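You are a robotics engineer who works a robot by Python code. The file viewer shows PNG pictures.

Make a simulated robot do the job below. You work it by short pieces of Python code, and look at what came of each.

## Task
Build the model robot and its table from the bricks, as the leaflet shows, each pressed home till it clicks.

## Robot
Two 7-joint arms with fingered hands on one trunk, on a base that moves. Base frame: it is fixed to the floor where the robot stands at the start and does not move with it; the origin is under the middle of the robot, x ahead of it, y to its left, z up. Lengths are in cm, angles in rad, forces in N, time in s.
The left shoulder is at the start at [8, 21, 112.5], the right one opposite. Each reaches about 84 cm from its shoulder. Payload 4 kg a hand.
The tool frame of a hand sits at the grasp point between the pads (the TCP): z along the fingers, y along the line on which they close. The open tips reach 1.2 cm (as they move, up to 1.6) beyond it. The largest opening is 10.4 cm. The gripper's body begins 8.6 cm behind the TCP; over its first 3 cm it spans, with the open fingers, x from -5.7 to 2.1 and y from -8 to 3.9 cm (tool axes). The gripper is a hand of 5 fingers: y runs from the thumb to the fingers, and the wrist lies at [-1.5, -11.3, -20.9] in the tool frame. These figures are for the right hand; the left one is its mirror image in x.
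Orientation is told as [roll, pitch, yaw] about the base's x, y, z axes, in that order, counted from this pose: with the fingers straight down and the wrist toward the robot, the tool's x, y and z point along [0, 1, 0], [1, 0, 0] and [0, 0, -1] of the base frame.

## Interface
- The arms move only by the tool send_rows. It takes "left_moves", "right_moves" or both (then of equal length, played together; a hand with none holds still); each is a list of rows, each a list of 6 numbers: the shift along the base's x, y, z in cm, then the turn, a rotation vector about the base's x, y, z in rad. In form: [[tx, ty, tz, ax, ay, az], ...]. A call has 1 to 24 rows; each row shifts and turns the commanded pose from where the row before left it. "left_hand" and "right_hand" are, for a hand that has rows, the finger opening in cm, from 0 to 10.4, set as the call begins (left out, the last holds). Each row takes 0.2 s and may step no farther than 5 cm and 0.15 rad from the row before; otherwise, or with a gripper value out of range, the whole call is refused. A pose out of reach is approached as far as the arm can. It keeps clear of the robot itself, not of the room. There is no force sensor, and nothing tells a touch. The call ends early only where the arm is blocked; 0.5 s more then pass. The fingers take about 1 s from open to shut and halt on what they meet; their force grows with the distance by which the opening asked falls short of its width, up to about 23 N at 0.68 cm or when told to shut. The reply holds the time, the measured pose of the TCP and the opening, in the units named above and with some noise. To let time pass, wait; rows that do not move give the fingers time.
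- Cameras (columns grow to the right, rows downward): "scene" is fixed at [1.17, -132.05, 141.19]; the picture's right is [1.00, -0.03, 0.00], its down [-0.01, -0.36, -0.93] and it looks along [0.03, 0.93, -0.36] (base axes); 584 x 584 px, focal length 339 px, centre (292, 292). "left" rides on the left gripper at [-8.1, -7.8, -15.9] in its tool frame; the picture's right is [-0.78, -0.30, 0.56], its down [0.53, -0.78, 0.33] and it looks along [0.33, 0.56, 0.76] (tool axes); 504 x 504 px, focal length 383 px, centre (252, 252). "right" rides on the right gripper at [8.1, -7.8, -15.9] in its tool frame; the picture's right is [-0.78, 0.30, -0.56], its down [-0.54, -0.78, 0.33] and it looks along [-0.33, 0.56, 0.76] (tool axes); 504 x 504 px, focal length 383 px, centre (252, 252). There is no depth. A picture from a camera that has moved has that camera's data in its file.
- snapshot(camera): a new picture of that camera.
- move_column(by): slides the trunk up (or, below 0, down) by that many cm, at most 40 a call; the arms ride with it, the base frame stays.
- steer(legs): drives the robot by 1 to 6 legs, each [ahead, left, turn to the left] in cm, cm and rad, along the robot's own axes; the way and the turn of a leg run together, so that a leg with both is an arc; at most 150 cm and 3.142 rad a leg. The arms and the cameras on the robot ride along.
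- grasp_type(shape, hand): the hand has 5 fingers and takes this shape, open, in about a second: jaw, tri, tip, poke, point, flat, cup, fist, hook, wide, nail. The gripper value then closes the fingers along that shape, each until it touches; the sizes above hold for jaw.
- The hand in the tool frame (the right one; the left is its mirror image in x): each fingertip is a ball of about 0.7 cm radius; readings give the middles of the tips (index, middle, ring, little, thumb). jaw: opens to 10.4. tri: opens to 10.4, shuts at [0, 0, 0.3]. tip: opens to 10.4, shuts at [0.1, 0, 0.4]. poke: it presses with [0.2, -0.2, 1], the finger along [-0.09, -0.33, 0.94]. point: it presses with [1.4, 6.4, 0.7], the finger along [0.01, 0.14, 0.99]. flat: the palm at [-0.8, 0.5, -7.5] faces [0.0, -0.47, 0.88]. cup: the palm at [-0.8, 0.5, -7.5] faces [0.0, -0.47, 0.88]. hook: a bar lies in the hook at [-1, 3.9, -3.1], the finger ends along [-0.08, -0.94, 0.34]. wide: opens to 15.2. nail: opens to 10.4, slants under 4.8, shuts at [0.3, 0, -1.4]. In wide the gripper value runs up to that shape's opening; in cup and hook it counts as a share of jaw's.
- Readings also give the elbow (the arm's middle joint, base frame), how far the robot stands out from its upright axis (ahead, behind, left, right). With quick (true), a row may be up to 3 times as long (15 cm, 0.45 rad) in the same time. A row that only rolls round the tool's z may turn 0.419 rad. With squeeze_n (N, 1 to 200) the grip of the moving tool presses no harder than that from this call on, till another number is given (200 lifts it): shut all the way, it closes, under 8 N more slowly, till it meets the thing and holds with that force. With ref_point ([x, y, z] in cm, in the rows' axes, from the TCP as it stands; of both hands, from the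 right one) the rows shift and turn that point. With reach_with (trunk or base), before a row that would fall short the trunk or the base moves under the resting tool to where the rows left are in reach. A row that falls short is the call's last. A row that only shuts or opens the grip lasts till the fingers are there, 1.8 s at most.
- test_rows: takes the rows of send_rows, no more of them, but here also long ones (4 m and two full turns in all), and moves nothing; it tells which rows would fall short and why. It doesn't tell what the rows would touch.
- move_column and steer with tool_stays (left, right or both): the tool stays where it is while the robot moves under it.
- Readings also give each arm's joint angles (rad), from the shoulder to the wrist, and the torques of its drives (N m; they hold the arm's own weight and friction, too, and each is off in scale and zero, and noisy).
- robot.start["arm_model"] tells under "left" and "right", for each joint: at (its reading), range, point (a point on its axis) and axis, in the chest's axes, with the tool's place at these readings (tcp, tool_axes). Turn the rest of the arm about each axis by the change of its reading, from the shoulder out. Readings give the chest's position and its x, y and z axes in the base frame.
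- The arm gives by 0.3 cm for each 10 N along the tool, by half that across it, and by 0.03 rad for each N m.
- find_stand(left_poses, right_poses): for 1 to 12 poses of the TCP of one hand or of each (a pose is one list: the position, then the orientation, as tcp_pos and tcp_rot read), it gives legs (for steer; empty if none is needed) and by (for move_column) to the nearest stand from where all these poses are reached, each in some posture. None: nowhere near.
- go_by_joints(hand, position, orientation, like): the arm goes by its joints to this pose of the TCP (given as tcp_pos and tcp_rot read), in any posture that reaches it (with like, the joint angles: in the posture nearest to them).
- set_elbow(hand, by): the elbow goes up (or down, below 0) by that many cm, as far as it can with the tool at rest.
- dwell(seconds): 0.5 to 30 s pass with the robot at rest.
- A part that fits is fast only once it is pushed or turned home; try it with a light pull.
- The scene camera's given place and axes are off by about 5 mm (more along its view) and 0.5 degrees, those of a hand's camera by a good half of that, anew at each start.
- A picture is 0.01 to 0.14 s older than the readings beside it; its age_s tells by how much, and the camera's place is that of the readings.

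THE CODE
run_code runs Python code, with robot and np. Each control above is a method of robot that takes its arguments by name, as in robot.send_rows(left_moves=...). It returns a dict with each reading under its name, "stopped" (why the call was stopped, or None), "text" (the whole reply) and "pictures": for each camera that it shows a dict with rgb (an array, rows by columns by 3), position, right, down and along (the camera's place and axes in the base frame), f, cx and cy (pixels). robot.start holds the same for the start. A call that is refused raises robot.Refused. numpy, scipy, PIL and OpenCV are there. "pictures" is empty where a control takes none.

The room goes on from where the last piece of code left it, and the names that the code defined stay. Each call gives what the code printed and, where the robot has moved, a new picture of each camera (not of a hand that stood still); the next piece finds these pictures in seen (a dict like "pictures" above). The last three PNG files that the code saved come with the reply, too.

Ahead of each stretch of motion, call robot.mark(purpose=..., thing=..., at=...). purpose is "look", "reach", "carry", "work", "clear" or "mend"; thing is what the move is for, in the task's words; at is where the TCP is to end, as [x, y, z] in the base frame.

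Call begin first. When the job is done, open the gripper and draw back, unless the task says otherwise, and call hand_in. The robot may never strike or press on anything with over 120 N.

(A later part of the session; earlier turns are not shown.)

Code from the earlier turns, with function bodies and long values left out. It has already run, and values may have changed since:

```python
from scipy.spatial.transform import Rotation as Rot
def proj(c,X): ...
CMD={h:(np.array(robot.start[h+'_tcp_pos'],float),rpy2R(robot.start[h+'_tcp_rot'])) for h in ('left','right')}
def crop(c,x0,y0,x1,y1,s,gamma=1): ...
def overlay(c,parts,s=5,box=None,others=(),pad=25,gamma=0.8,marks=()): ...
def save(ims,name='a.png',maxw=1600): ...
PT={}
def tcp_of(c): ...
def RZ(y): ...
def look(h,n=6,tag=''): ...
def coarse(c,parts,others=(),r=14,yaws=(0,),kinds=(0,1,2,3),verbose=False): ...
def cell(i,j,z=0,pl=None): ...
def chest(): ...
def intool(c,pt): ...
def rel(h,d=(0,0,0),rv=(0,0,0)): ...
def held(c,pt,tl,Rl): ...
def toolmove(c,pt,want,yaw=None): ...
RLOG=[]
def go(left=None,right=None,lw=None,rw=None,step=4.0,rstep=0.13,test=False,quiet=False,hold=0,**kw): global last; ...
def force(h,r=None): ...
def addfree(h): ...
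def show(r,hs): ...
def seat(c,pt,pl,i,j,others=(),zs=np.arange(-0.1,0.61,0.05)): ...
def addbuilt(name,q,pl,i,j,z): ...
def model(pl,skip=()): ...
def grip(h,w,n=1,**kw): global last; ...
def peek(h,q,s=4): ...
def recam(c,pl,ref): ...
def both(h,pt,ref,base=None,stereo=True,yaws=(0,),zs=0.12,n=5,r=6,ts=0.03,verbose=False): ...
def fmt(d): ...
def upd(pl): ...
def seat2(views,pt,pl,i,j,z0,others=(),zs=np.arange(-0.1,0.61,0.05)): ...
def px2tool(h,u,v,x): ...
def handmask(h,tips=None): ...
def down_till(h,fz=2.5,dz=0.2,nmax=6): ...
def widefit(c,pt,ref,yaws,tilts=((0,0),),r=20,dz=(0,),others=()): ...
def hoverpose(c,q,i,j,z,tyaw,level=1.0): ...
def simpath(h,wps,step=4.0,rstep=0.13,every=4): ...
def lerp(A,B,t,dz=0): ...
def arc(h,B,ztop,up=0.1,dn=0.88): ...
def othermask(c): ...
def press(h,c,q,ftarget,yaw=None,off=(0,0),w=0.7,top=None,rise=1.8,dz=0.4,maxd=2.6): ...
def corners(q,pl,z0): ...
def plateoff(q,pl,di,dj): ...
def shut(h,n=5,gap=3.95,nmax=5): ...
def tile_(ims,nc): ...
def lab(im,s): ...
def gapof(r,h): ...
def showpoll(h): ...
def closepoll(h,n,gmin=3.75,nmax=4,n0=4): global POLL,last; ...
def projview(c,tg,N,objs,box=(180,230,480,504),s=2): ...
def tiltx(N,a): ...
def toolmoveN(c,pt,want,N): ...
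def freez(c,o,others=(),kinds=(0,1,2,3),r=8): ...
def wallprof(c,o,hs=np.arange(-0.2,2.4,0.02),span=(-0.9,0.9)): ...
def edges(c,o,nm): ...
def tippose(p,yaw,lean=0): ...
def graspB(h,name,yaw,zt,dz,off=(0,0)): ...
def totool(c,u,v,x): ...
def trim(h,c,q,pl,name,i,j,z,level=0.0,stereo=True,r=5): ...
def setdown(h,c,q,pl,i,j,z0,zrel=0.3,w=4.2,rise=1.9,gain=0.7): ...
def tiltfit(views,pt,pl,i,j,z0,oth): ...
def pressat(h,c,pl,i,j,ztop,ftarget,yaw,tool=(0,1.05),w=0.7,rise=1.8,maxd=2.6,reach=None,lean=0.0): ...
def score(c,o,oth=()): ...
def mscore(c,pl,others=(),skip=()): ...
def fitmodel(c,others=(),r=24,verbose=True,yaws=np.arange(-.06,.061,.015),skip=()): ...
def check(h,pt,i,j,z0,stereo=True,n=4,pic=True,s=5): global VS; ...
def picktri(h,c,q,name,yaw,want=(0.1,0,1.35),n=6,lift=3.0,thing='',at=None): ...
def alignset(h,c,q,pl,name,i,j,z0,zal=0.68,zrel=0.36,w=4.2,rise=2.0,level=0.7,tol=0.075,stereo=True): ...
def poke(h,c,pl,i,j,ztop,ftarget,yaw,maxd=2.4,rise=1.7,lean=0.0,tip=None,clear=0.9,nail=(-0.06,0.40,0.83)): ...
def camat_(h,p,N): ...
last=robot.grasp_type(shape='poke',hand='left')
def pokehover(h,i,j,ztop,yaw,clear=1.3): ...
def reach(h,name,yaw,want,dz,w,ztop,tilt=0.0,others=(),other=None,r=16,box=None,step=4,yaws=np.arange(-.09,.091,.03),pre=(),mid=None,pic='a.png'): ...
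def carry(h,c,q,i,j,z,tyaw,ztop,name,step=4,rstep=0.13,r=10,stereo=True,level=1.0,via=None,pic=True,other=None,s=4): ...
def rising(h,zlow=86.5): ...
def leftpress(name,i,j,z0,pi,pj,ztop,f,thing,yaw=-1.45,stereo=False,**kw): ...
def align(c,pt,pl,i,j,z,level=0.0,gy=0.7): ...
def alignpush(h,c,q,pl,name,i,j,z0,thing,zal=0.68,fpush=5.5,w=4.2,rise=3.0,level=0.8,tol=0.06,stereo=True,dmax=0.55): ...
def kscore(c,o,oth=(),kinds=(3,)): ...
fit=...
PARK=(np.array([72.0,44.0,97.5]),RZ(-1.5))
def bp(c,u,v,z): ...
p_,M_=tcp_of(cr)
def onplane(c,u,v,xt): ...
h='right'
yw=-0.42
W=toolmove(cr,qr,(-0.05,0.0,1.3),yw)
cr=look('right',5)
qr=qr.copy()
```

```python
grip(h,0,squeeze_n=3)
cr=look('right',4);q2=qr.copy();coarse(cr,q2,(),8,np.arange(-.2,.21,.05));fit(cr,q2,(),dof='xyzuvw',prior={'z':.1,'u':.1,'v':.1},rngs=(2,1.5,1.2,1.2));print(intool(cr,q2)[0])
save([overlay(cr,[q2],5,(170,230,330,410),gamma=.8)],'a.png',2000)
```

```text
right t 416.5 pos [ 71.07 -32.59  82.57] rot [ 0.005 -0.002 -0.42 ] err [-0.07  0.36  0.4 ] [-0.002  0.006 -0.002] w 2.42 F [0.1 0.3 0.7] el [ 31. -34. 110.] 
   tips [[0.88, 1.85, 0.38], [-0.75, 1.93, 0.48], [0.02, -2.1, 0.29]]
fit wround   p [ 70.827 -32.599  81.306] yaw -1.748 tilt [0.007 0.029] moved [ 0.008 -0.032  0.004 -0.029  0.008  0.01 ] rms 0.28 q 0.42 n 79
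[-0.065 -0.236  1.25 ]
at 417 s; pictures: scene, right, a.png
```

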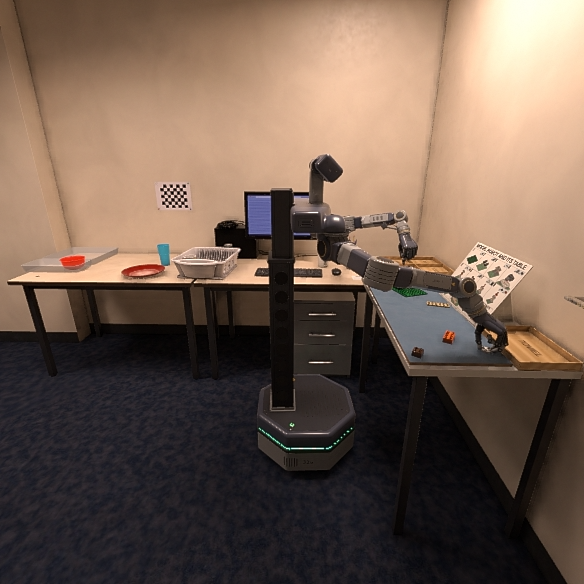

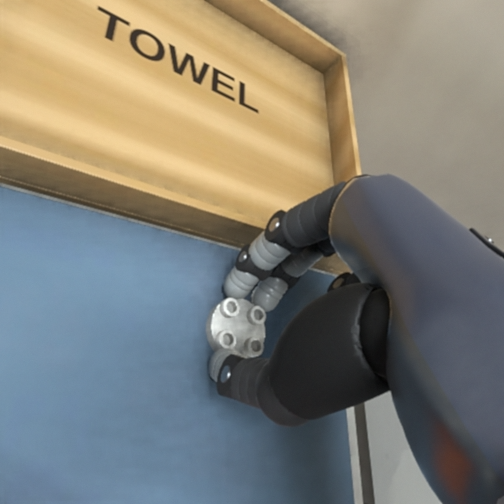

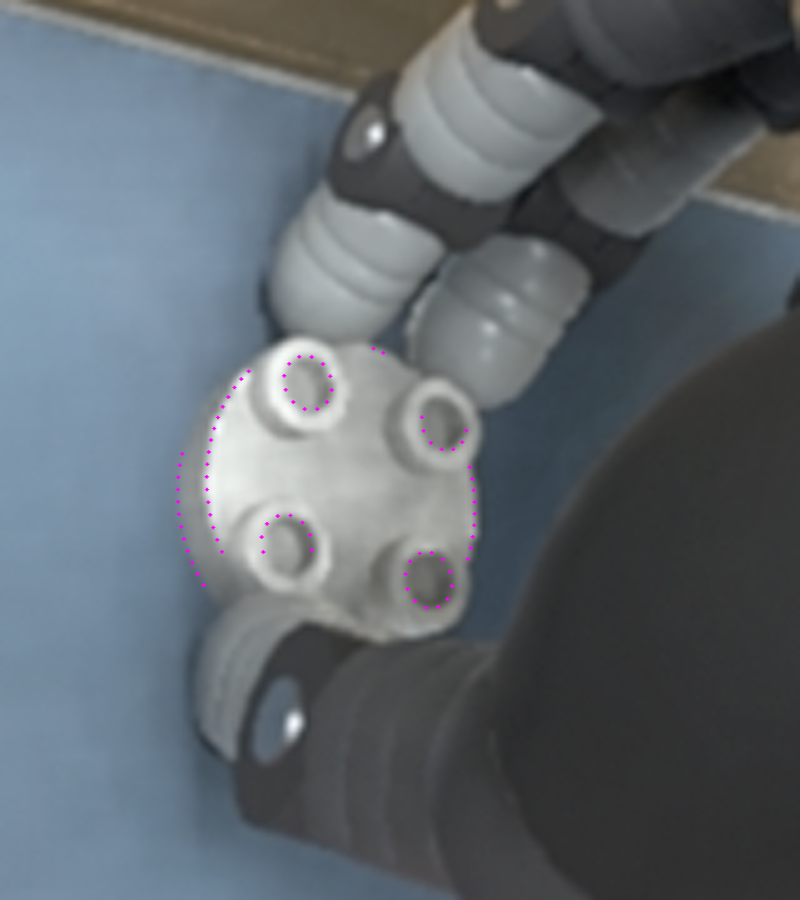

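```python
ref=intool(cr,q2)
robot.mark(purpose='carry',thing='white round plate',at=[float(v) for v in cell(3.5,7.5,10.24+1.3)])
go(right=[rel(h,(-0.2,0.05,1.6))],step=0.8);print(np.array(last['right_fingertips'])[[0,1,4]].tolist())
cr=look('right',4);q3=widefit(cr,PT['wround'],ref,yaws=(-0.1,0,0.1),dz=(0,0.5,1.6),r=10)
save([overlay(cr,[q3],5,(170,230,330,410),gamma=.8)],'a.png',2000)
```

```text
right t 417.6 pos [ 70.76 -32.66  84.15] rot [ 0.005 -0.003 -0.42 ] err [-0.18  0.24  0.38] [-0.002  0.005 -0.002] w 1.28 F [ 0.3 -0.1 -0.5] el [ 30. -35. 111.] 
[[0.89, 1.25, 0.5], [-0.84, 1.5, 0.42], [-0.05, -1.39, 0.33]]
  score 0.42 in tool [ 0.206 -0.083  2.785] yaw -1.883 tilt [-0.06  0.02] z 81.31
  score 0.31 in tool [ 0.486 -0.47   1.822] yaw -1.648 tilt [0.026 0.038] z 82.27
  score 0.14 in tool [0.429 0.016 1.281] yaw -1.852 tilt [ 0.028 -0.095] z 82.82
at 418 s; pictures: scene, right, a.png
```

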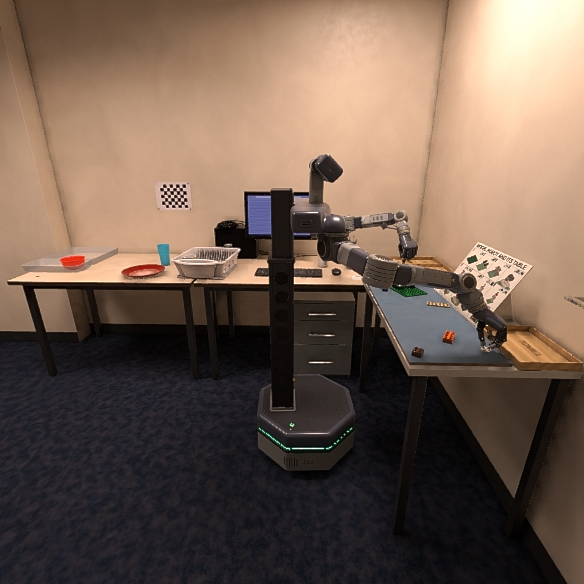

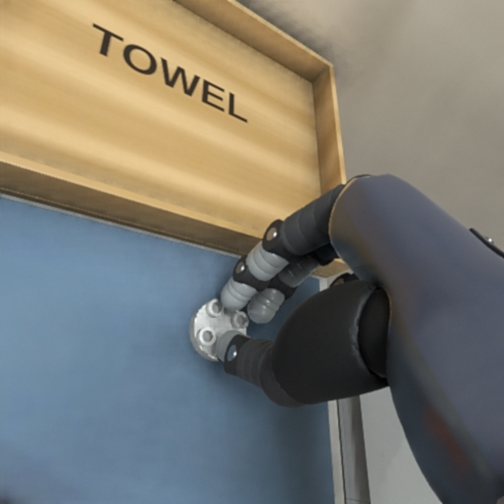

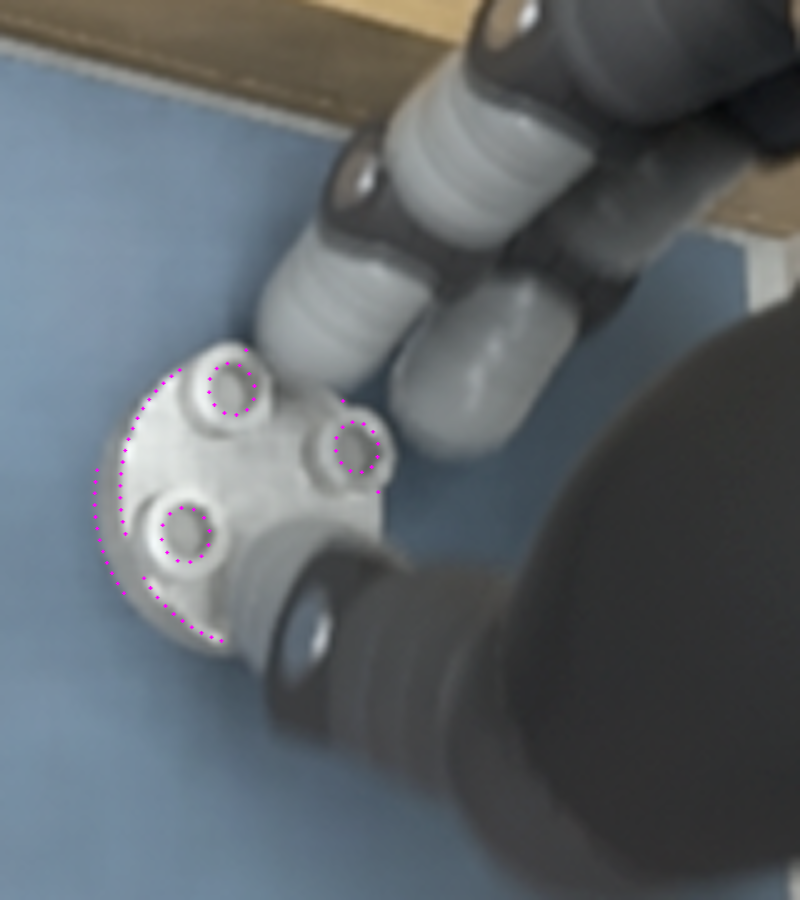

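```python
for r,kw in RLOG:
    for h_ in ('right','left'):
        if r.get(h_+'_shape')=='nail':
            t=np.array(r[h_+'_fingertips']);key=(h_,tuple(t[[0,4]].ravel()))
            if key!=globals().get('_k'+h_):
                globals()['_k'+h_]=key
                print(r['t'],h_[0],'z %.2f'%r[h_+'_tcp_pos'][2],'rot',r[h_+'_tcp_rot'][:2],'w',r[h_+'_grip_width'],t[0],t[4],'gap %.2f'%(t[0,1]-t[4,1]),'Fz',force(h_,r)[2],kw)
```

```text
103.7 r z 85.56 rot [-0.002, 0.001] w 4.33 [ 0.1   2.88 -1.36] [ 0.1  -2.93 -1.54] gap 5.81 Fz 0.4 {'right_hand': 4.2}
107.4 r z 82.49 rot [0.001, -0.002] w 4.19 [ 0.11  2.81 -1.33] [ 0.1  -2.93 -1.54] gap 5.74 Fz -0.2 {}
113.5 r z 80.43 rot [0.001, -0.004] w 3.19 [ 0.18  2.05 -1.4 ] [ 0.18 -2.39 -1.51] gap 4.44 Fz 4.5 {'right_hand': 0.0, 'squeeze_n': 5}
114.9 r z 83.47 rot [0.001, -0.002] w 2.06 [ 0.24  1.7  -1.24] [ 0.25 -1.93 -1.51] gap 3.63 Fz -1.5 {}
126.9 r z 85.39 rot [-0.035, 0.073] w 2.02 [ 0.3   1.71 -1.34] [ 0.28 -1.86 -1.49] gap 3.57 Fz 0.0 {}
132.2 r z 84.27 rot [-0.076, 0.08] w 2.08 [ 0.33  1.76 -1.42] [ 0.12 -1.95 -1.45] gap 3.71 Fz -0.5 {}
141.7 r z 84.18 rot [-0.074, 0.053] w 2.08 [ 0.33  1.76 -1.42] [ 0.22 -1.95 -1.54] gap 3.71 Fz -0.9 {}
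146.7 r z 84.09 rot [-0.076, 0.051] w 2.06 [ 0.3   1.75 -1.43] [ 0.19 -1.97 -1.43] gap 3.72 Fz 2.2 {}
148.6 r z 83.91 rot [-0.076, 0.051] w 4.07 [ 0.15  2.75 -1.39] [ 0.16 -2.83 -1.49] gap 5.58 Fz -0.3 {'right_hand': 4.0}
149.5 r z 85.54 rot [-0.076, 0.051] w 4.09 [ 0.15  2.75 -1.39] [ 0.07 -2.77 -1.57] gap 5.52 Fz -1.1 {}
153.2 r z 85.40 rot [0.003, -0.001] w 1.12 [ 0.33  1.02 -1.41] [ 0.23 -1.53 -1.48] gap 2.55 Fz -0.5 {'right_hand': 0.7}
154.2 r z 84.32 rot [0.003, -0.001] w 0.76 [ 0.36  1.01 -1.55] [ 0.33 -1.14 -1.48] gap 2.15 Fz 3.5 {}
155.0 r z 84.32 rot [-0.001, -0.006] w 0.84 [ 0.36  1.01 -1.55] [ 0.36 -1.05 -1.59] gap 2.06 Fz 15.1 {}
155.7 r z 84.30 rot [0.001, -0.008] w 0.8 [ 0.35  0.99 -1.37] [ 0.36 -1.05 -1.59] gap 2.04 Fz 17.5 {}
157.3 r z 86.05 rot [0.002, 0.0] w 1.13 [ 0.29  1.33 -1.19] [ 0.23 -1.18 -1.37] gap 2.51 Fz 0.5 {}
167.2 r z 85.89 rot [-0.005, -0.004] w 0.45 [ 0.37  0.93 -1.38] [ 0.33 -0.94 -1.6 ] gap 1.87 Fz 0.2 {'right_hand': 0.5}
168.5 r z 84.17 rot [-0.007, -0.008] w 0.61 [ 0.36  0.88 -1.52] [ 0.3  -1.11 -1.56] gap 1.99 Fz 6.5 {}
169.3 r z 83.98 rot [-0.009, -0.017] w 0.69 [ 0.36  0.88 -1.52] [ 0.14 -1.26 -1.51] gap 2.14 Fz 15.5 {}
170.0 r z 83.82 rot [-0.009, -0.019] w 1.0 [ 0.37  0.76 -1.76] [ 0.33 -1.1  -1.63] gap 1.86 Fz 21.0 {}
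170.8 r z 83.63 rot [-0.01, -0.021] w 1.04 [ 0.39  0.77 -1.82] [ 0.29 -1.17 -1.51] gap 1.94 Fz 25.3 {}
171.3 r z 83.73 rot [-0.01, -0.021] w 1.04 [ 0.46  0.76 -1.87] [ 0.29 -1.17 -1.51] gap 1.93 Fz 26.9 {}
172.4 r z 86.22 rot [-0.005, -0.004] w 0.4 [ 0.34  0.99 -1.33] [ 0.27 -1.05 -1.5 ] gap 2.04 Fz -0.6 {}
181.6 r z 88.81 rot [-0.004, 0.004] w 0.49 [ 0.34  0.99 -1.33] [ 0.19 -1.08 -1.51] gap 2.07 Fz -0.3 {'left_hand': 4.2}
181.6 l z 83.77 rot [-0.003, 0.004] w 4.27 [-0.15  2.77 -1.41] [-0.07 -2.85 -1.47] gap 5.62 Fz -0.7 {'left_hand': 4.2}
184.4 l z 80.45 rot [0.002, -0.003] w 3.41 [-0.24  2.22 -1.41] [-0.14 -2.41 -1.54] gap 4.63 Fz 4.4 {'left_hand': 0.0, 'squeeze_n': 5}
185.7 l z 83.49 rot [0.001, -0.002] w 1.89 [-0.43  0.49 -1.43] [-0.07 -2.78 -1.54] gap 3.27 Fz 0.3 {}
187.3 l z 83.03 rot [0.001, -0.002] w 4.21 [-0.13  2.81 -1.4 ] [-0.05 -2.91 -1.52] gap 5.72 Fz -0.1 {'left_hand': 4.2}
189.4 l z 80.86 rot [0.001, -0.004] w 2.38 [-0.28  1.78 -1.37] [-0.19 -2.12 -1.5 ] gap 3.90 Fz 5.9 {'left_hand': 0.0, 'squeeze_n': 5}
190.5 l z 82.83 rot [0.001, -0.001] w 0.98 [-0.43  0.92 -1.47] [-0.32 -1.31 -1.64] gap 2.23 Fz 0.2 {}
194.3 l z 85.22 rot [0.063, -0.018] w 0.0 [-0.43  0.33 -1.39] [-0.32 -0.75 -1.58] gap 1.08 Fz 1.0 {}
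197.0 l z 83.01 rot [-0.004, 0.004] w 4.29 [-0.11  2.82 -1.36] [-0.15 -2.86 -1.49] gap 5.68 Fz 1.0 {'left_hand': 4.2}
200.1 l z 80.52 rot [0.005, -0.007] w 2.92 [-0.34  1.53 -1.46] [-0.28 -2.79 -1.48] gap 4.32 Fz 5.6 {'left_hand': 0.0, 'squeeze_n': 5}
200.8 l z 80.67 rot [0.002, -0.006] w 2.55 [-0.36  1.45 -1.4 ] [-0.18 -2.61 -1.43] gap 4.06 Fz 9.0 {}
201.5 l z 80.61 rot [0.004, -0.001] w 1.9 [-0.44  0.92 -1.44] [-0.14 -2.19 -1.72] gap 3.11 Fz 7.9 {}
202.6 l z 82.77 rot [0.004, -0.003] w 0.01 [-0.37  0.34 -1.3 ] [-0.29 -1.28 -1.38] gap 1.62 Fz -0.4 {}
204.1 l z 84.55 rot [0.003, -0.007] w 0.01 [-0.41  0.32 -1.29] [-0.4  -0.81 -1.55] gap 1.13 Fz 0.2 {}
206.2 l z 80.69 rot [0.001, -0.05] w 3.86 [-0.11  2.7  -1.34] [-0.11 -2.81 -1.56] gap 5.51 Fz 1.4 {'left_hand': 3.9}
207.5 l z 80.73 rot [0.001, -0.05] w 2.6 [-0.2   1.88 -1.43] [-0.12 -2.16 -1.47] gap 4.04 Fz 4.7 {'left_hand': 0.0, 'squeeze_n': 2}
209.0 l z 82.20 rot [0.003, -0.05] w 0.87 [-0.38  0.76 -1.21] [-0.28 -1.87 -1.4 ] gap 2.63 Fz 0.8 {}
210.4 l z 83.94 rot [0.003, -0.05] w 1.2 [-0.21  1.45 -1.3 ] [-0.15 -1.31 -1.46] gap 2.76 Fz 0.9 {'left_hand': 1.0}
216.1 l z 83.96 rot [-0.099, 0.006] w 1.29 [-0.33  1.31 -1.49] [-0.15 -1.31 -1.46] gap 2.62 Fz 9.5 {}
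216.6 l z 83.91 rot [-0.101, 0.005] w 1.28 [-0.33  1.31 -1.49] [-0.27 -1.28 -1.66] gap 2.59 Fz 13.1 {}
217.9 l z 83.73 rot [-0.101, 0.007] w 3.59 [-0.21  2.42 -1.62] [-0.16 -2.44 -1.52] gap 4.86 Fz 5.0 {'left_hand': 3.4}
218.8 l z 85.19 rot [-0.102, 0.012] w 4.45 [-0.16  2.99 -1.09] [-0.16 -2.44 -1.52] gap 5.43 Fz 0.0 {}
220.3 l z 84.67 rot [-0.103, 0.069] w 3.47 [-0.27  2.39 -1.38] [-0.16 -2.44 -1.52] gap 4.83 Fz 0.9 {}
220.9 l z 84.27 rot [-0.103, 0.069] w 3.28 [-0.25  2.45 -1.28] [-0.16 -2.44 -1.52] gap 4.89 Fz 0.3 {}
225.8 l z 84.31 rot [-0.103, 0.069] w 3.49 [-0.26  2.52 -1.44] [-0.16 -2.44 -1.52] gap 4.96 Fz -0.0 {}
227.0 l z 84.40 rot [-0.103, 0.069] w 3.41 [-0.17  2.47 -1.35] [-0.16 -2.44 -1.52] gap 4.91 Fz 0.2 {}
228.0 l z 83.96 rot [-0.1, 0.063] w 3.45 [-0.22  2.24 -1.51] [-0.16 -2.44 -1.52] gap 4.68 Fz 5.8 {}
229.9 l z 83.87 rot [-0.099, 0.059] w 3.27 [-0.25  2.26 -1.41] [-0.16 -2.44 -1.52] gap 4.70 Fz 12.1 {}
230.4 l z 83.84 rot [-0.097, 0.059] w 3.34 [-0.15  2.42 -1.39] [-0.16 -2.44 -1.52] gap 4.86 Fz 12.9 {}
265.3 r z 83.88 rot [-0.005, -0.039] w 4.12 [ 0.03  2.67 -1.42] [ 0.1  -2.85 -1.49] gap 5.52 Fz -1.1 {'right_hand': 4.0}
268.8 r z 80.58 rot [-0.005, -0.039] w 2.76 [ 0.26  2.   -1.34] [ 0.17 -2.25 -1.57] gap 4.25 Fz -0.2 {'right_hand': 0.0, 'squeeze_n': 5}
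269.2 r z 80.58 rot [-0.005, -0.039] w 2.75 [ 0.17  2.15 -1.35] [ 0.17 -2.25 -1.57] gap 4.40 Fz 0.2 {}
276.0 r z 84.32 rot [-0.011, -0.022] w 3.73 [ 0.07  2.61 -1.36] [ 0.05 -2.71 -1.48] gap 5.32 Fz -1.3 {'right_hand': 4.0}
277.0 r z 87.00 rot [-0.011, -0.022] w 4.02 [ 0.09  2.68 -1.5 ] [ 0.11 -2.78 -1.46] gap 5.46 Fz -1.0 {}
278.0 r z 87.40 rot [-0.003, -0.028] w 1.21 [ 0.42  0.98 -1.33] [ 0.23 -1.44 -1.51] gap 2.42 Fz -0.4 {'right_hand': 0.7}
279.1 r z 86.27 rot [-0.001, -0.032] w 0.83 [ 0.42  0.98 -1.33] [ 0.23 -0.99 -1.51] gap 1.97 Fz 5.5 {}
279.7 r z 86.07 rot [0.0, -0.038] w 0.93 [ 0.29  1.1  -1.41] [ 0.23 -0.99 -1.51] gap 2.09 Fz 12.9 {}
280.7 r z 85.96 rot [0.002, -0.038] w 0.85 [ 0.29  1.08 -1.43] [ 0.25 -1.15 -1.51] gap 2.23 Fz 17.7 {}
281.7 r z 87.97 rot [-0.004, -0.028] w 0.93 [ 0.42  1.11 -1.28] [ 0.31 -1.19 -1.55] gap 2.30 Fz 0.6 {}
283.5 r z 85.08 rot [0.002, -0.032] w 0.92 [ 0.39  1.03 -1.4 ] [ 0.34 -1.07 -1.6 ] gap 2.10 Fz 3.0 {}
284.2 r z 84.85 rot [0.006, -0.037] w 0.63 [ 0.35  0.69 -1.62] [ 0.37 -0.92 -1.64] gap 1.61 Fz 8.3 {}
284.9 r z 84.58 rot [0.007, -0.038] w 0.77 [ 0.47  0.81 -1.54] [ 0.13 -0.91 -1.7 ] gap 1.72 Fz 11.5 {}
285.6 r z 84.43 rot [0.007, -0.041] w 0.7 [ 0.4   0.72 -1.74] [ 0.29 -0.8  -1.79] gap 1.52 Fz 11.7 {}
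286.7 r z 87.34 rot [0.003, -0.033] w 0.81 [ 0.36  1.07 -1.43] [ 0.22 -1.12 -1.51] gap 2.19 Fz -0.5 {}
287.6 r z 87.32 rot [0.003, -0.033] w 3.99 [ 0.13  2.68 -1.38] [ 0.02 -2.76 -1.46] gap 5.44 Fz 0.2 {'right_hand': 4.0}
at 418 s; pictures: none, as the robot has not moved
```

```python
qr=PT['wround'].copy(np.r_[q3.p[:2],81.3],Rot.from_euler('z',q3.yaw).as_matrix());fit(cr,qr,(),dof='xyw',rngs=(2,1.5,1.2,1.2));PT['wround']=qr.copy()
yw=qr.yaw+np.pi/4+np.pi/2;N=tiltx(RZ(yw),-0.045);print(yw,N.round(3),'thumb z',(N@[0,-2.1,0])[2])
robot.mark(purpose='mend',thing='white round plate',at=[float(v) for v in qr.p+[0,0,1.25]])
W=toolmoveN(cr,qr,(0,-0.12,1.25),N)
go(right=[(W[0]+[0,0,1.6],W[1])],rw=3.6,hold=1);print(np.array(last['right_fingertips'])[[0,1,4]].tolist())
cr=look('right',5);coarse(cr,qr,(),8,np.arange(-.1,.11,.05));fit(cr,qr,(),dof='xyw',rngs=(2,1.5,1.2,1.2));print(intool(cr,qr))
save([overlay(cr,[qr],5,(150,200,350,420),gamma=.8)],'a.png',2000)
```

```text
fit wround   p [ 70.784 -32.45   81.3  ] yaw -1.902 tilt [0. 0.] moved [-0.063  0.018 -0.019] rms 0.33 q 0.37 n 80
0.4537837280762069 [[-0.438  0.898  0.04 ]
 [ 0.899  0.438  0.02 ]
 [ 0.     0.045 -0.999]] thumb z -0.0944681094790865
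right t 419.8 pos [ 70.76 -32.25  84.09] rot [ 0.001 -0.051  0.462] err [-0.2   0.37  0.26] [-0.001 -0.003  0.004] w 3.37 F [ 0.5  0.3 -0.2] el [ 30. -34. 105.] 
[[0.92, 2.49, 0.39], [-0.83, 2.51, 0.36], [0.03, -2.54, 0.35]]
fit wround   p [ 70.678 -32.547  81.3  ] yaw -1.910 tilt [0. 0.] moved [ 0.001  0.022 -0.007] rms 0.27 q 0.45 n 94
(array([-0.148, -0.392,  2.84 ]), array([[-0.697, -0.717,  0.   ],
       [-0.716,  0.696,  0.051],
       [-0.037,  0.035, -0.999]]))
at 420 s; pictures: scene, right, a.png
```

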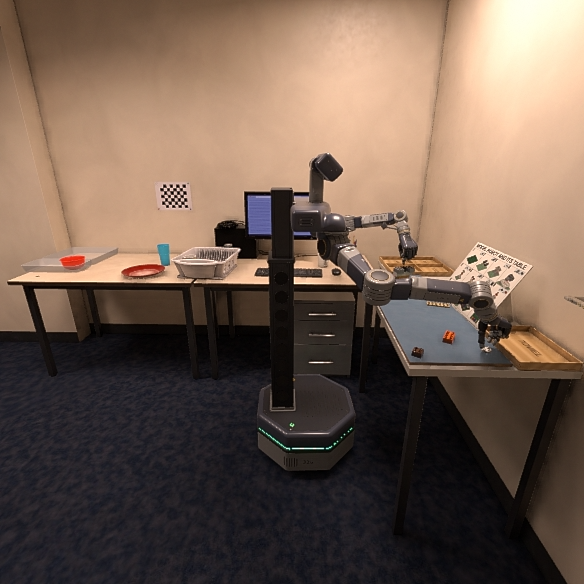

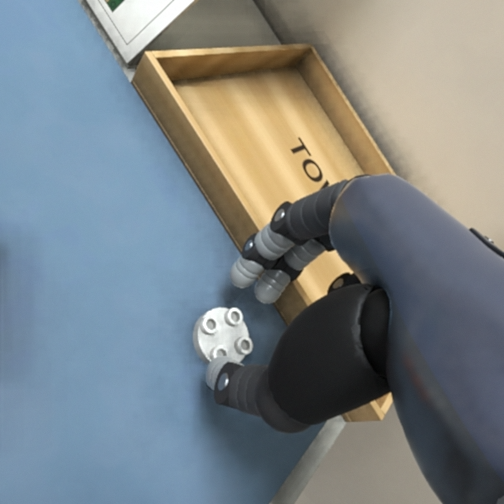

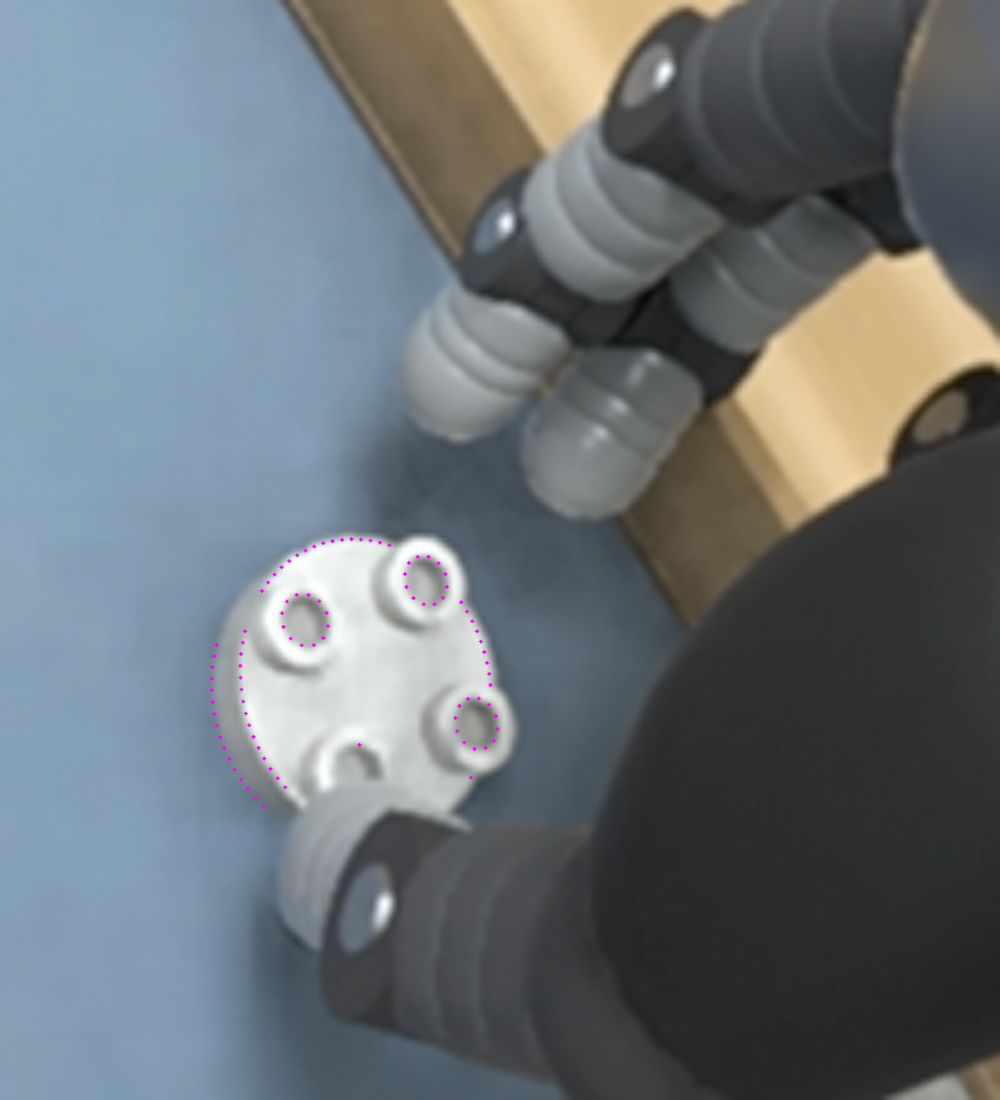

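```python
yw=qr.yaw+np.pi/4+np.pi/2;N=tiltx(RZ(yw),-0.045)
W=toolmoveN(cr,qr,(-0.02,0.03,1.22),N)
go(right=[(W[0]+[0,0,1.2],W[1]),W],step=0.6,hold=1);print(np.array(last['right_fingertips'])[[0,1,4]].tolist())
cr=look('right',5);coarse(cr,qr,(),8,np.arange(-.1,.11,.05));fit(cr,qr,(),dof='xyw',rngs=(2,1.5,1.2,1.2));print(intool(cr,qr))
save([overlay(cr,[qr],5,(170,230,330,410),gamma=.8)],'a.png',2000)
```

```text
right t 420.6 pos [ 70.59 -32.57  82.48] rot [ 0.001 -0.037  0.442] err [-0.13  0.31  0.29] [-0.005  0.004 -0.002] w 3.38 F [-0.5 -0.1  1.9] el [ 30. -34. 105.] 
[[0.92, 2.49, 0.39], [-0.83, 2.51, 0.36], [0.03, -2.54, 0.35]]
fit wround   p [ 70.614 -32.567  81.3  ] yaw -1.913 tilt [0. 0.] moved [ 0.021 -0.019 -0.003] rms 0.35 q 0.37 n 121
(array([0.046, 0.066, 1.332]), array([[-0.709, -0.706, -0.002],
       [-0.705,  0.708,  0.039],
       [-0.026,  0.03 , -0.999]]))
at 421 s; pictures: scene, right, a.png
```

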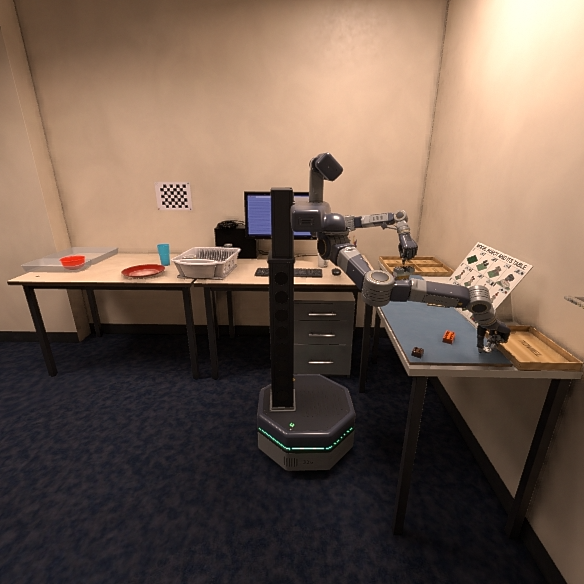

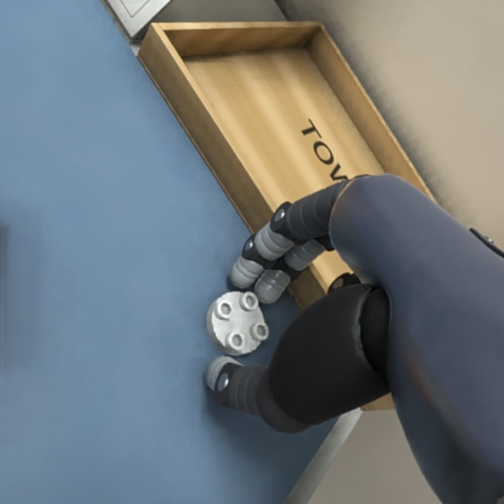

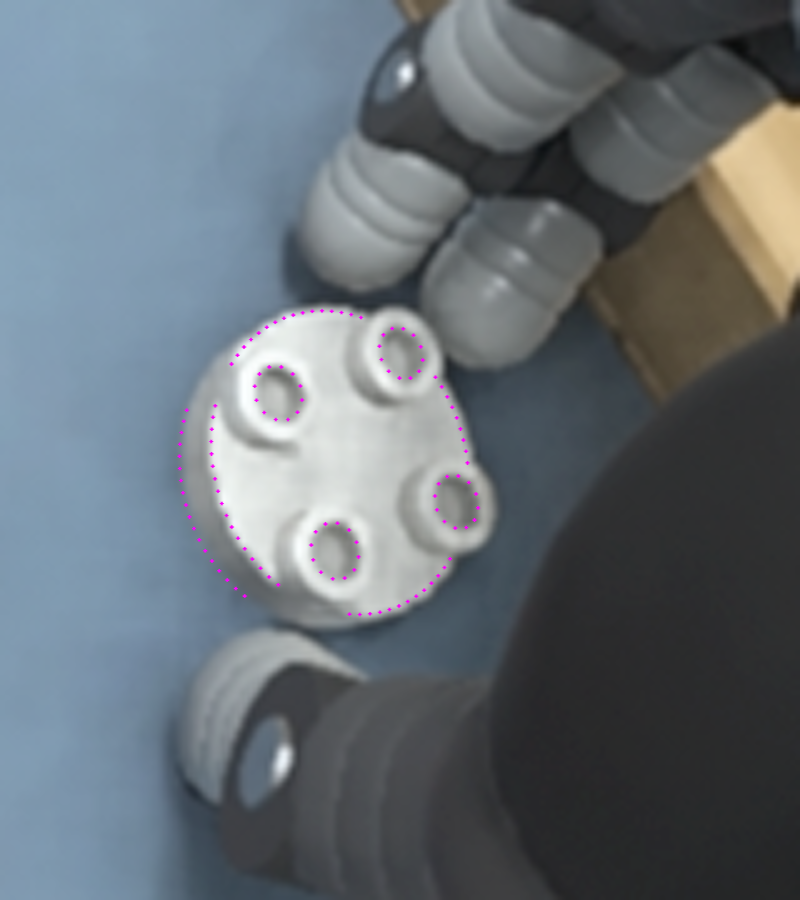

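```python
grip(h,0,squeeze_n=2)
cr=look('right',4);q2=qr.copy();coarse(cr,q2,(),8,np.arange(-.2,.21,.05));fit(cr,q2,(),dof='xyzuvw',prior={'z':.1,'u':.1,'v':.1},rngs=(2,1.5,1.2,1.2));print(intool(cr,q2))
save([overlay(cr,[q2],5,(170,230,330,410),gamma=.8)],'a.png',2000)
```

```text
right t 421.7 pos [ 70.6  -32.6   82.48] rot [ 0.001 -0.037  0.442] err [-0.12  0.28  0.29] [-0.005  0.004 -0.002] w 2.38 F [-1.5 -0.4  3.3] el [ 30. -34. 105.] 
   tips [[0.85, 1.79, 0.33], [-0.79, 1.76, 0.43], [-0.02, -2.2, 0.25]]
fit wround   p [ 70.364 -32.667  81.308] yaw -1.932 tilt [-0.005  0.023] moved [-0.015 -0.009  0.008 -0.023 -0.006 -0.018] rms 0.31 q 0.41 n 83
(array([ 0.092, -0.2  ,  1.319]), array([[-0.695, -0.719,  0.02 ],
       [-0.718,  0.695,  0.043],
       [-0.045,  0.015, -0.999]]))
at 422 s; pictures: scene, right, a.png
```

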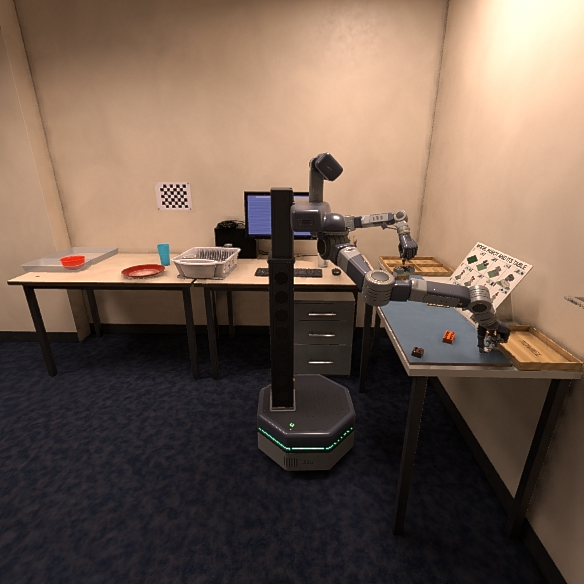

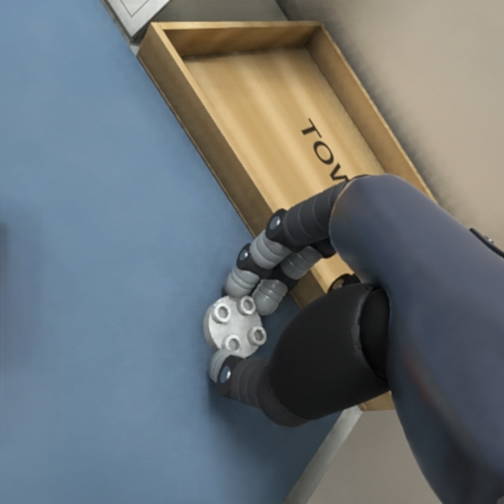

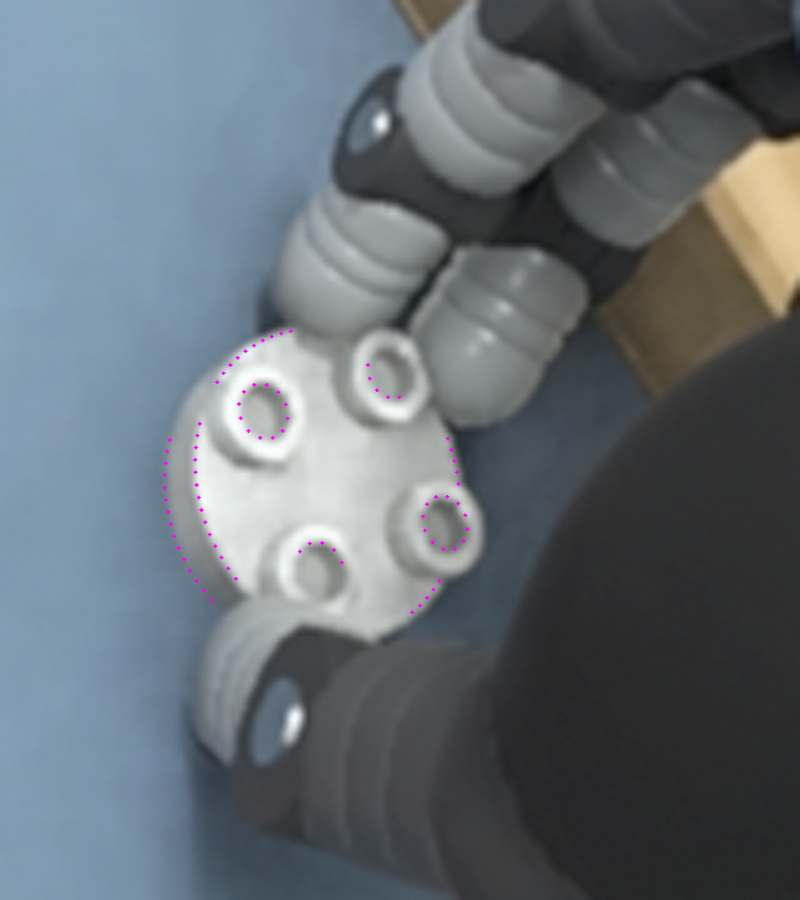

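```python
ref=intool(cr,q2)
robot.mark(purpose='carry',thing='white round plate',at=[float(v) for v in cell(3.5,7.5,10.24+1.3)])
go(right=[rel(h,(0,0,0.7))],step=0.35);print(np.array(last['right_fingertips'])[[0,1,4]].tolist())
cr=look('right',4);q3=widefit(cr,PT['wround'],ref,yaws=(-0.1,0,0.1),dz=(0,0.3,0.7),r=10)
save([overlay(cr,[q3],5,(170,230,330,410),gamma=.8)],'a.png',2000)
```

```text
right t 422.6 pos [ 70.72 -32.63  83.16] rot [ 0.001 -0.037  0.442] err [-0.    0.25  0.27] [-0.005  0.004 -0.002] w 2.33 F [ 0.9  0.1 -1.5] el [ 31. -34. 106.] 
[[0.85, 1.79, 0.33], [-0.79, 1.76, 0.43], [0.0, -2.04, 0.35]]
  score 0.46 in tool [ 0.11  -0.069  1.494] yaw -1.916 tilt [0.072 0.114] z 81.78
  score 0.44 in tool [-0.04   0.158  1.882] yaw -1.918 tilt [0.028 0.096] z 81.4
  score 0.43 in tool [ 0.232 -0.204  1.246] yaw -1.865 tilt [0.092 0.095] z 82.03
at 423 s; pictures: scene, right, a.png
```

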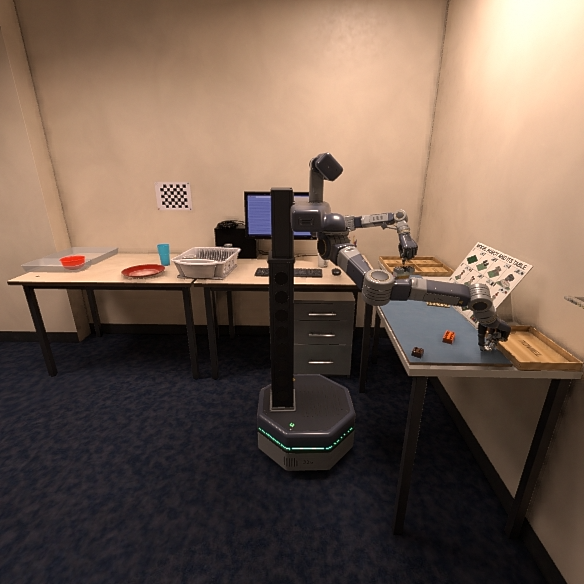

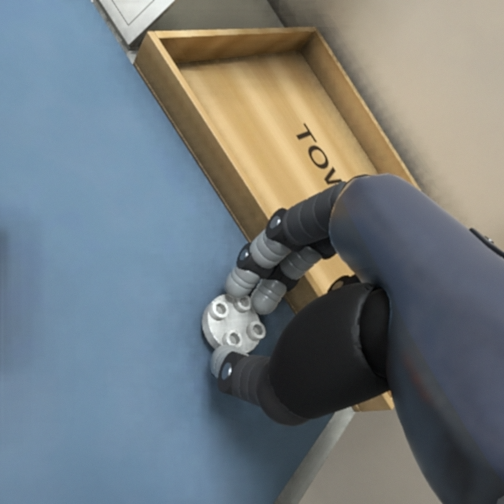

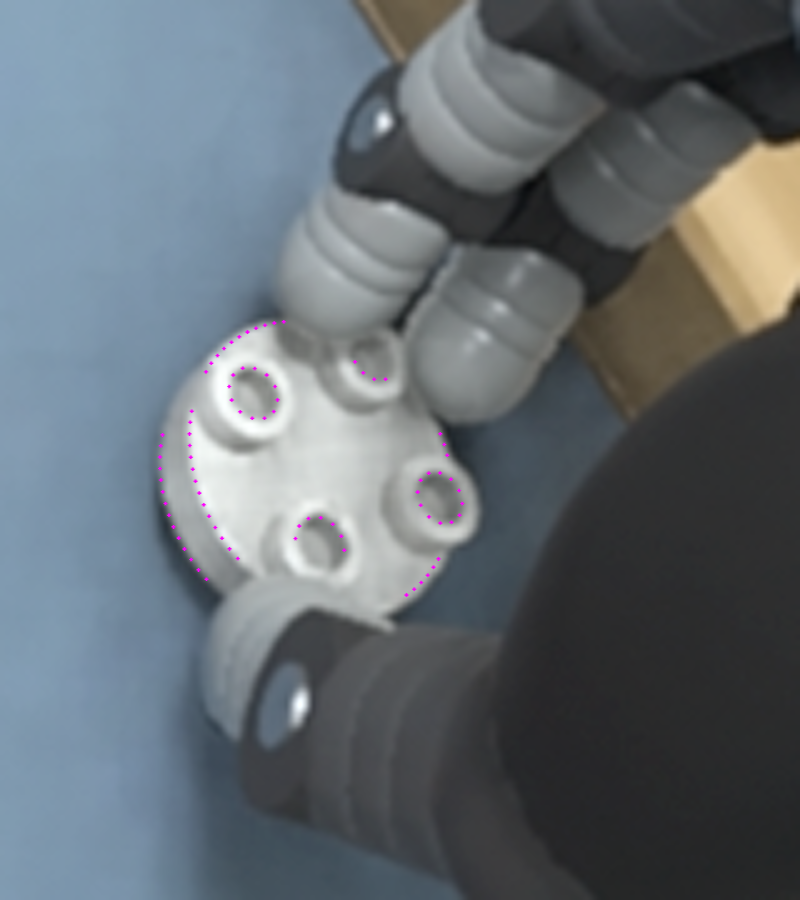

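```python
ref=intool(cr,q3);c_prev=cr
go(right=[rel(h,(0,0,0.3))],step=0.3,hold=3);print(np.array(last['right_fingertips'])[[0,1,4]].tolist())
cr=look('right',4);q4=widefit(cr,PT['wround'],ref,yaws=(-0.1,0,0.1),dz=(0,0.3,0.7),r=10)
save([crop(c_prev,170,230,330,410,5,.8),overlay(cr,[q4],5,(170,230,330,410),gamma=.8)],'a.png',2000)
```

```text
right t 423.6 pos [ 70.65 -32.7   83.48] rot [ 0.001 -0.037  0.444] err [-0.07  0.18  0.29] [-0.005  0.004  0.   ] w 2.33 F [-0.4 -0.1  0.5] el [ 31. -34. 106.] 
[[0.85, 1.79, 0.33], [-0.79, 1.76, 0.43], [0.0, -2.04, 0.35]]
  score 0.49 in tool [ 0.162 -0.146  1.363] yaw -1.914 tilt [0.085 0.119] z 82.12
  score 0.48 in tool [0.03  0.054 1.705] yaw -1.912 tilt [0.051 0.107] z 81.78
  score 0.42 in tool [-0.093  0.227  2.018] yaw -1.916 tilt [0.022 0.099] z 81.48
at 424 s; pictures: scene, right, a.png
```

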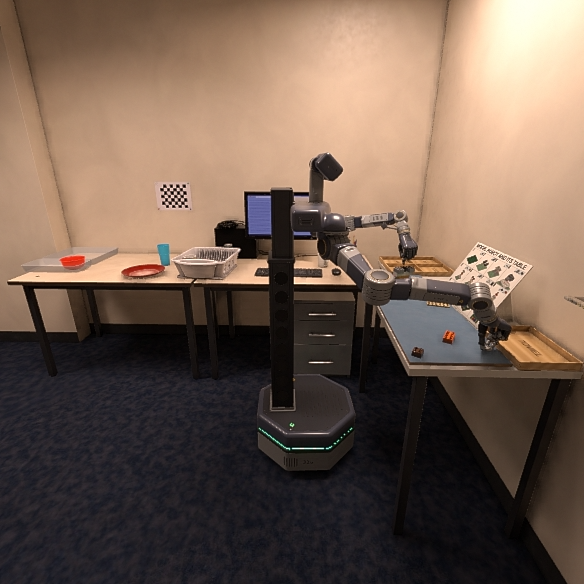

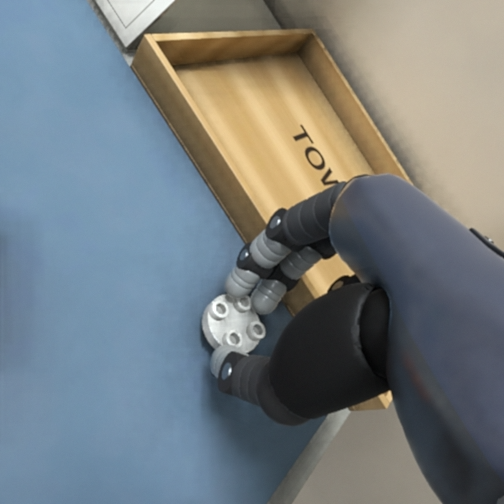

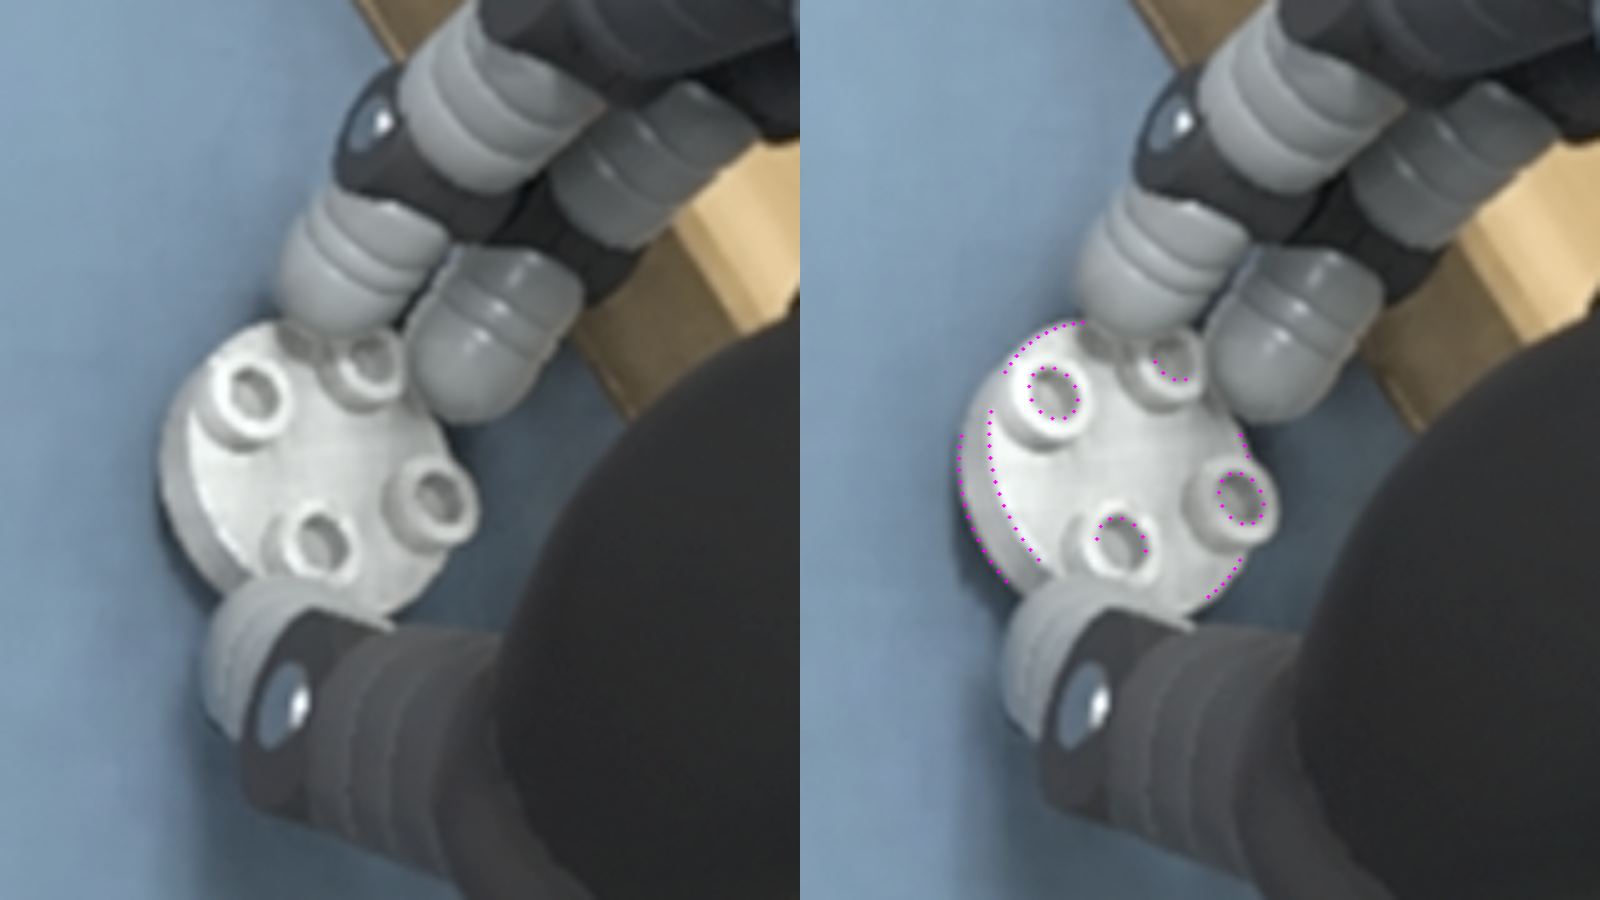

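```python
q=q4.copy();t_,Rl_=intool(cr,q3_:=q4)
q=held(cr,q4,np.array([0.11,-0.07,1.49]),intool(cr,q4)[1]);fit(cr,q,(),dof='xyzuvw',prior={'z':.03,'u':.3,'v':.3},rngs=(2,1.5,1.2,1.2));print(intool(cr,q))
c,q,pl,k=carry('right',cr,q,3.5,7.5,11.55,1.075,96,'wround',via=rising('right'),level=1.0,step=3.6,other=[CMD['left'],lerp(CMD['left'],PARK,0.5,0.7)]+[PARK]*4,s=6)
```

```text
fit wround   p [ 70.658 -32.695  81.992] yaw -1.911 tilt [0.075 0.117] moved [-0.011 -0.001  0.001  0.003 -0.009  0.004] rms 0.27 q 0.45 n 83
(array([ 0.112, -0.074,  1.49 ]), array([[-0.703, -0.708,  0.07 ],
       [-0.693,  0.704,  0.157],
       [-0.161,  0.062, -0.985]]))
left t 429.3 pos [71.81 44.39 97.45] rot [ 0.002 -0.008 -1.502] err [-0.19  0.39 -0.05] [-0.008 -0.003 -0.002] w 0.01 F [-0.1 -0.2  0. ] el [ 43.  56. 113.] 
right t 429.3 pos [63.22 31.93 95.12] rot [ 0.065 -0.157  1.066] err [0.12 0.24 0.54] [-0.004 -0.005 -0.002] w 0.0 F [ 0.3  0.1 -0.2] el [ 49. -11. 114.] 
   tips [[0.88, 0.19, 0.28], [-0.76, 0.29, 0.41], [0.01, -0.71, 0.15]]
fit wround   p [62.792 31.693 93.611] yaw -1.242 tilt [-0.003  0.002] moved [ 0.068 -0.02   0.002  0.     0.001  0.002] rms 0.32 q 0.19 n 49
   mono   i 3.383 j 7.137 z 11.771 yaw 0.036 tilt [0.005 0.002] in tool [ 0.103 -0.675  1.392]
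fit wround   p [62.796 31.678 93.628] yaw -1.242 tilt [-0.002  0.001] moved [ 0.004 -0.017  0.017  0.001  0.001 -0.   ] rms 0.40 q 0.16 n 101
   stereo i 3.383 j 7.127 z 11.787 yaw 0.035 tilt [0.004 0.002] in tool [ 0.093 -0.684  1.373]
at 429 s; pictures: scene, right, left, a.png
```

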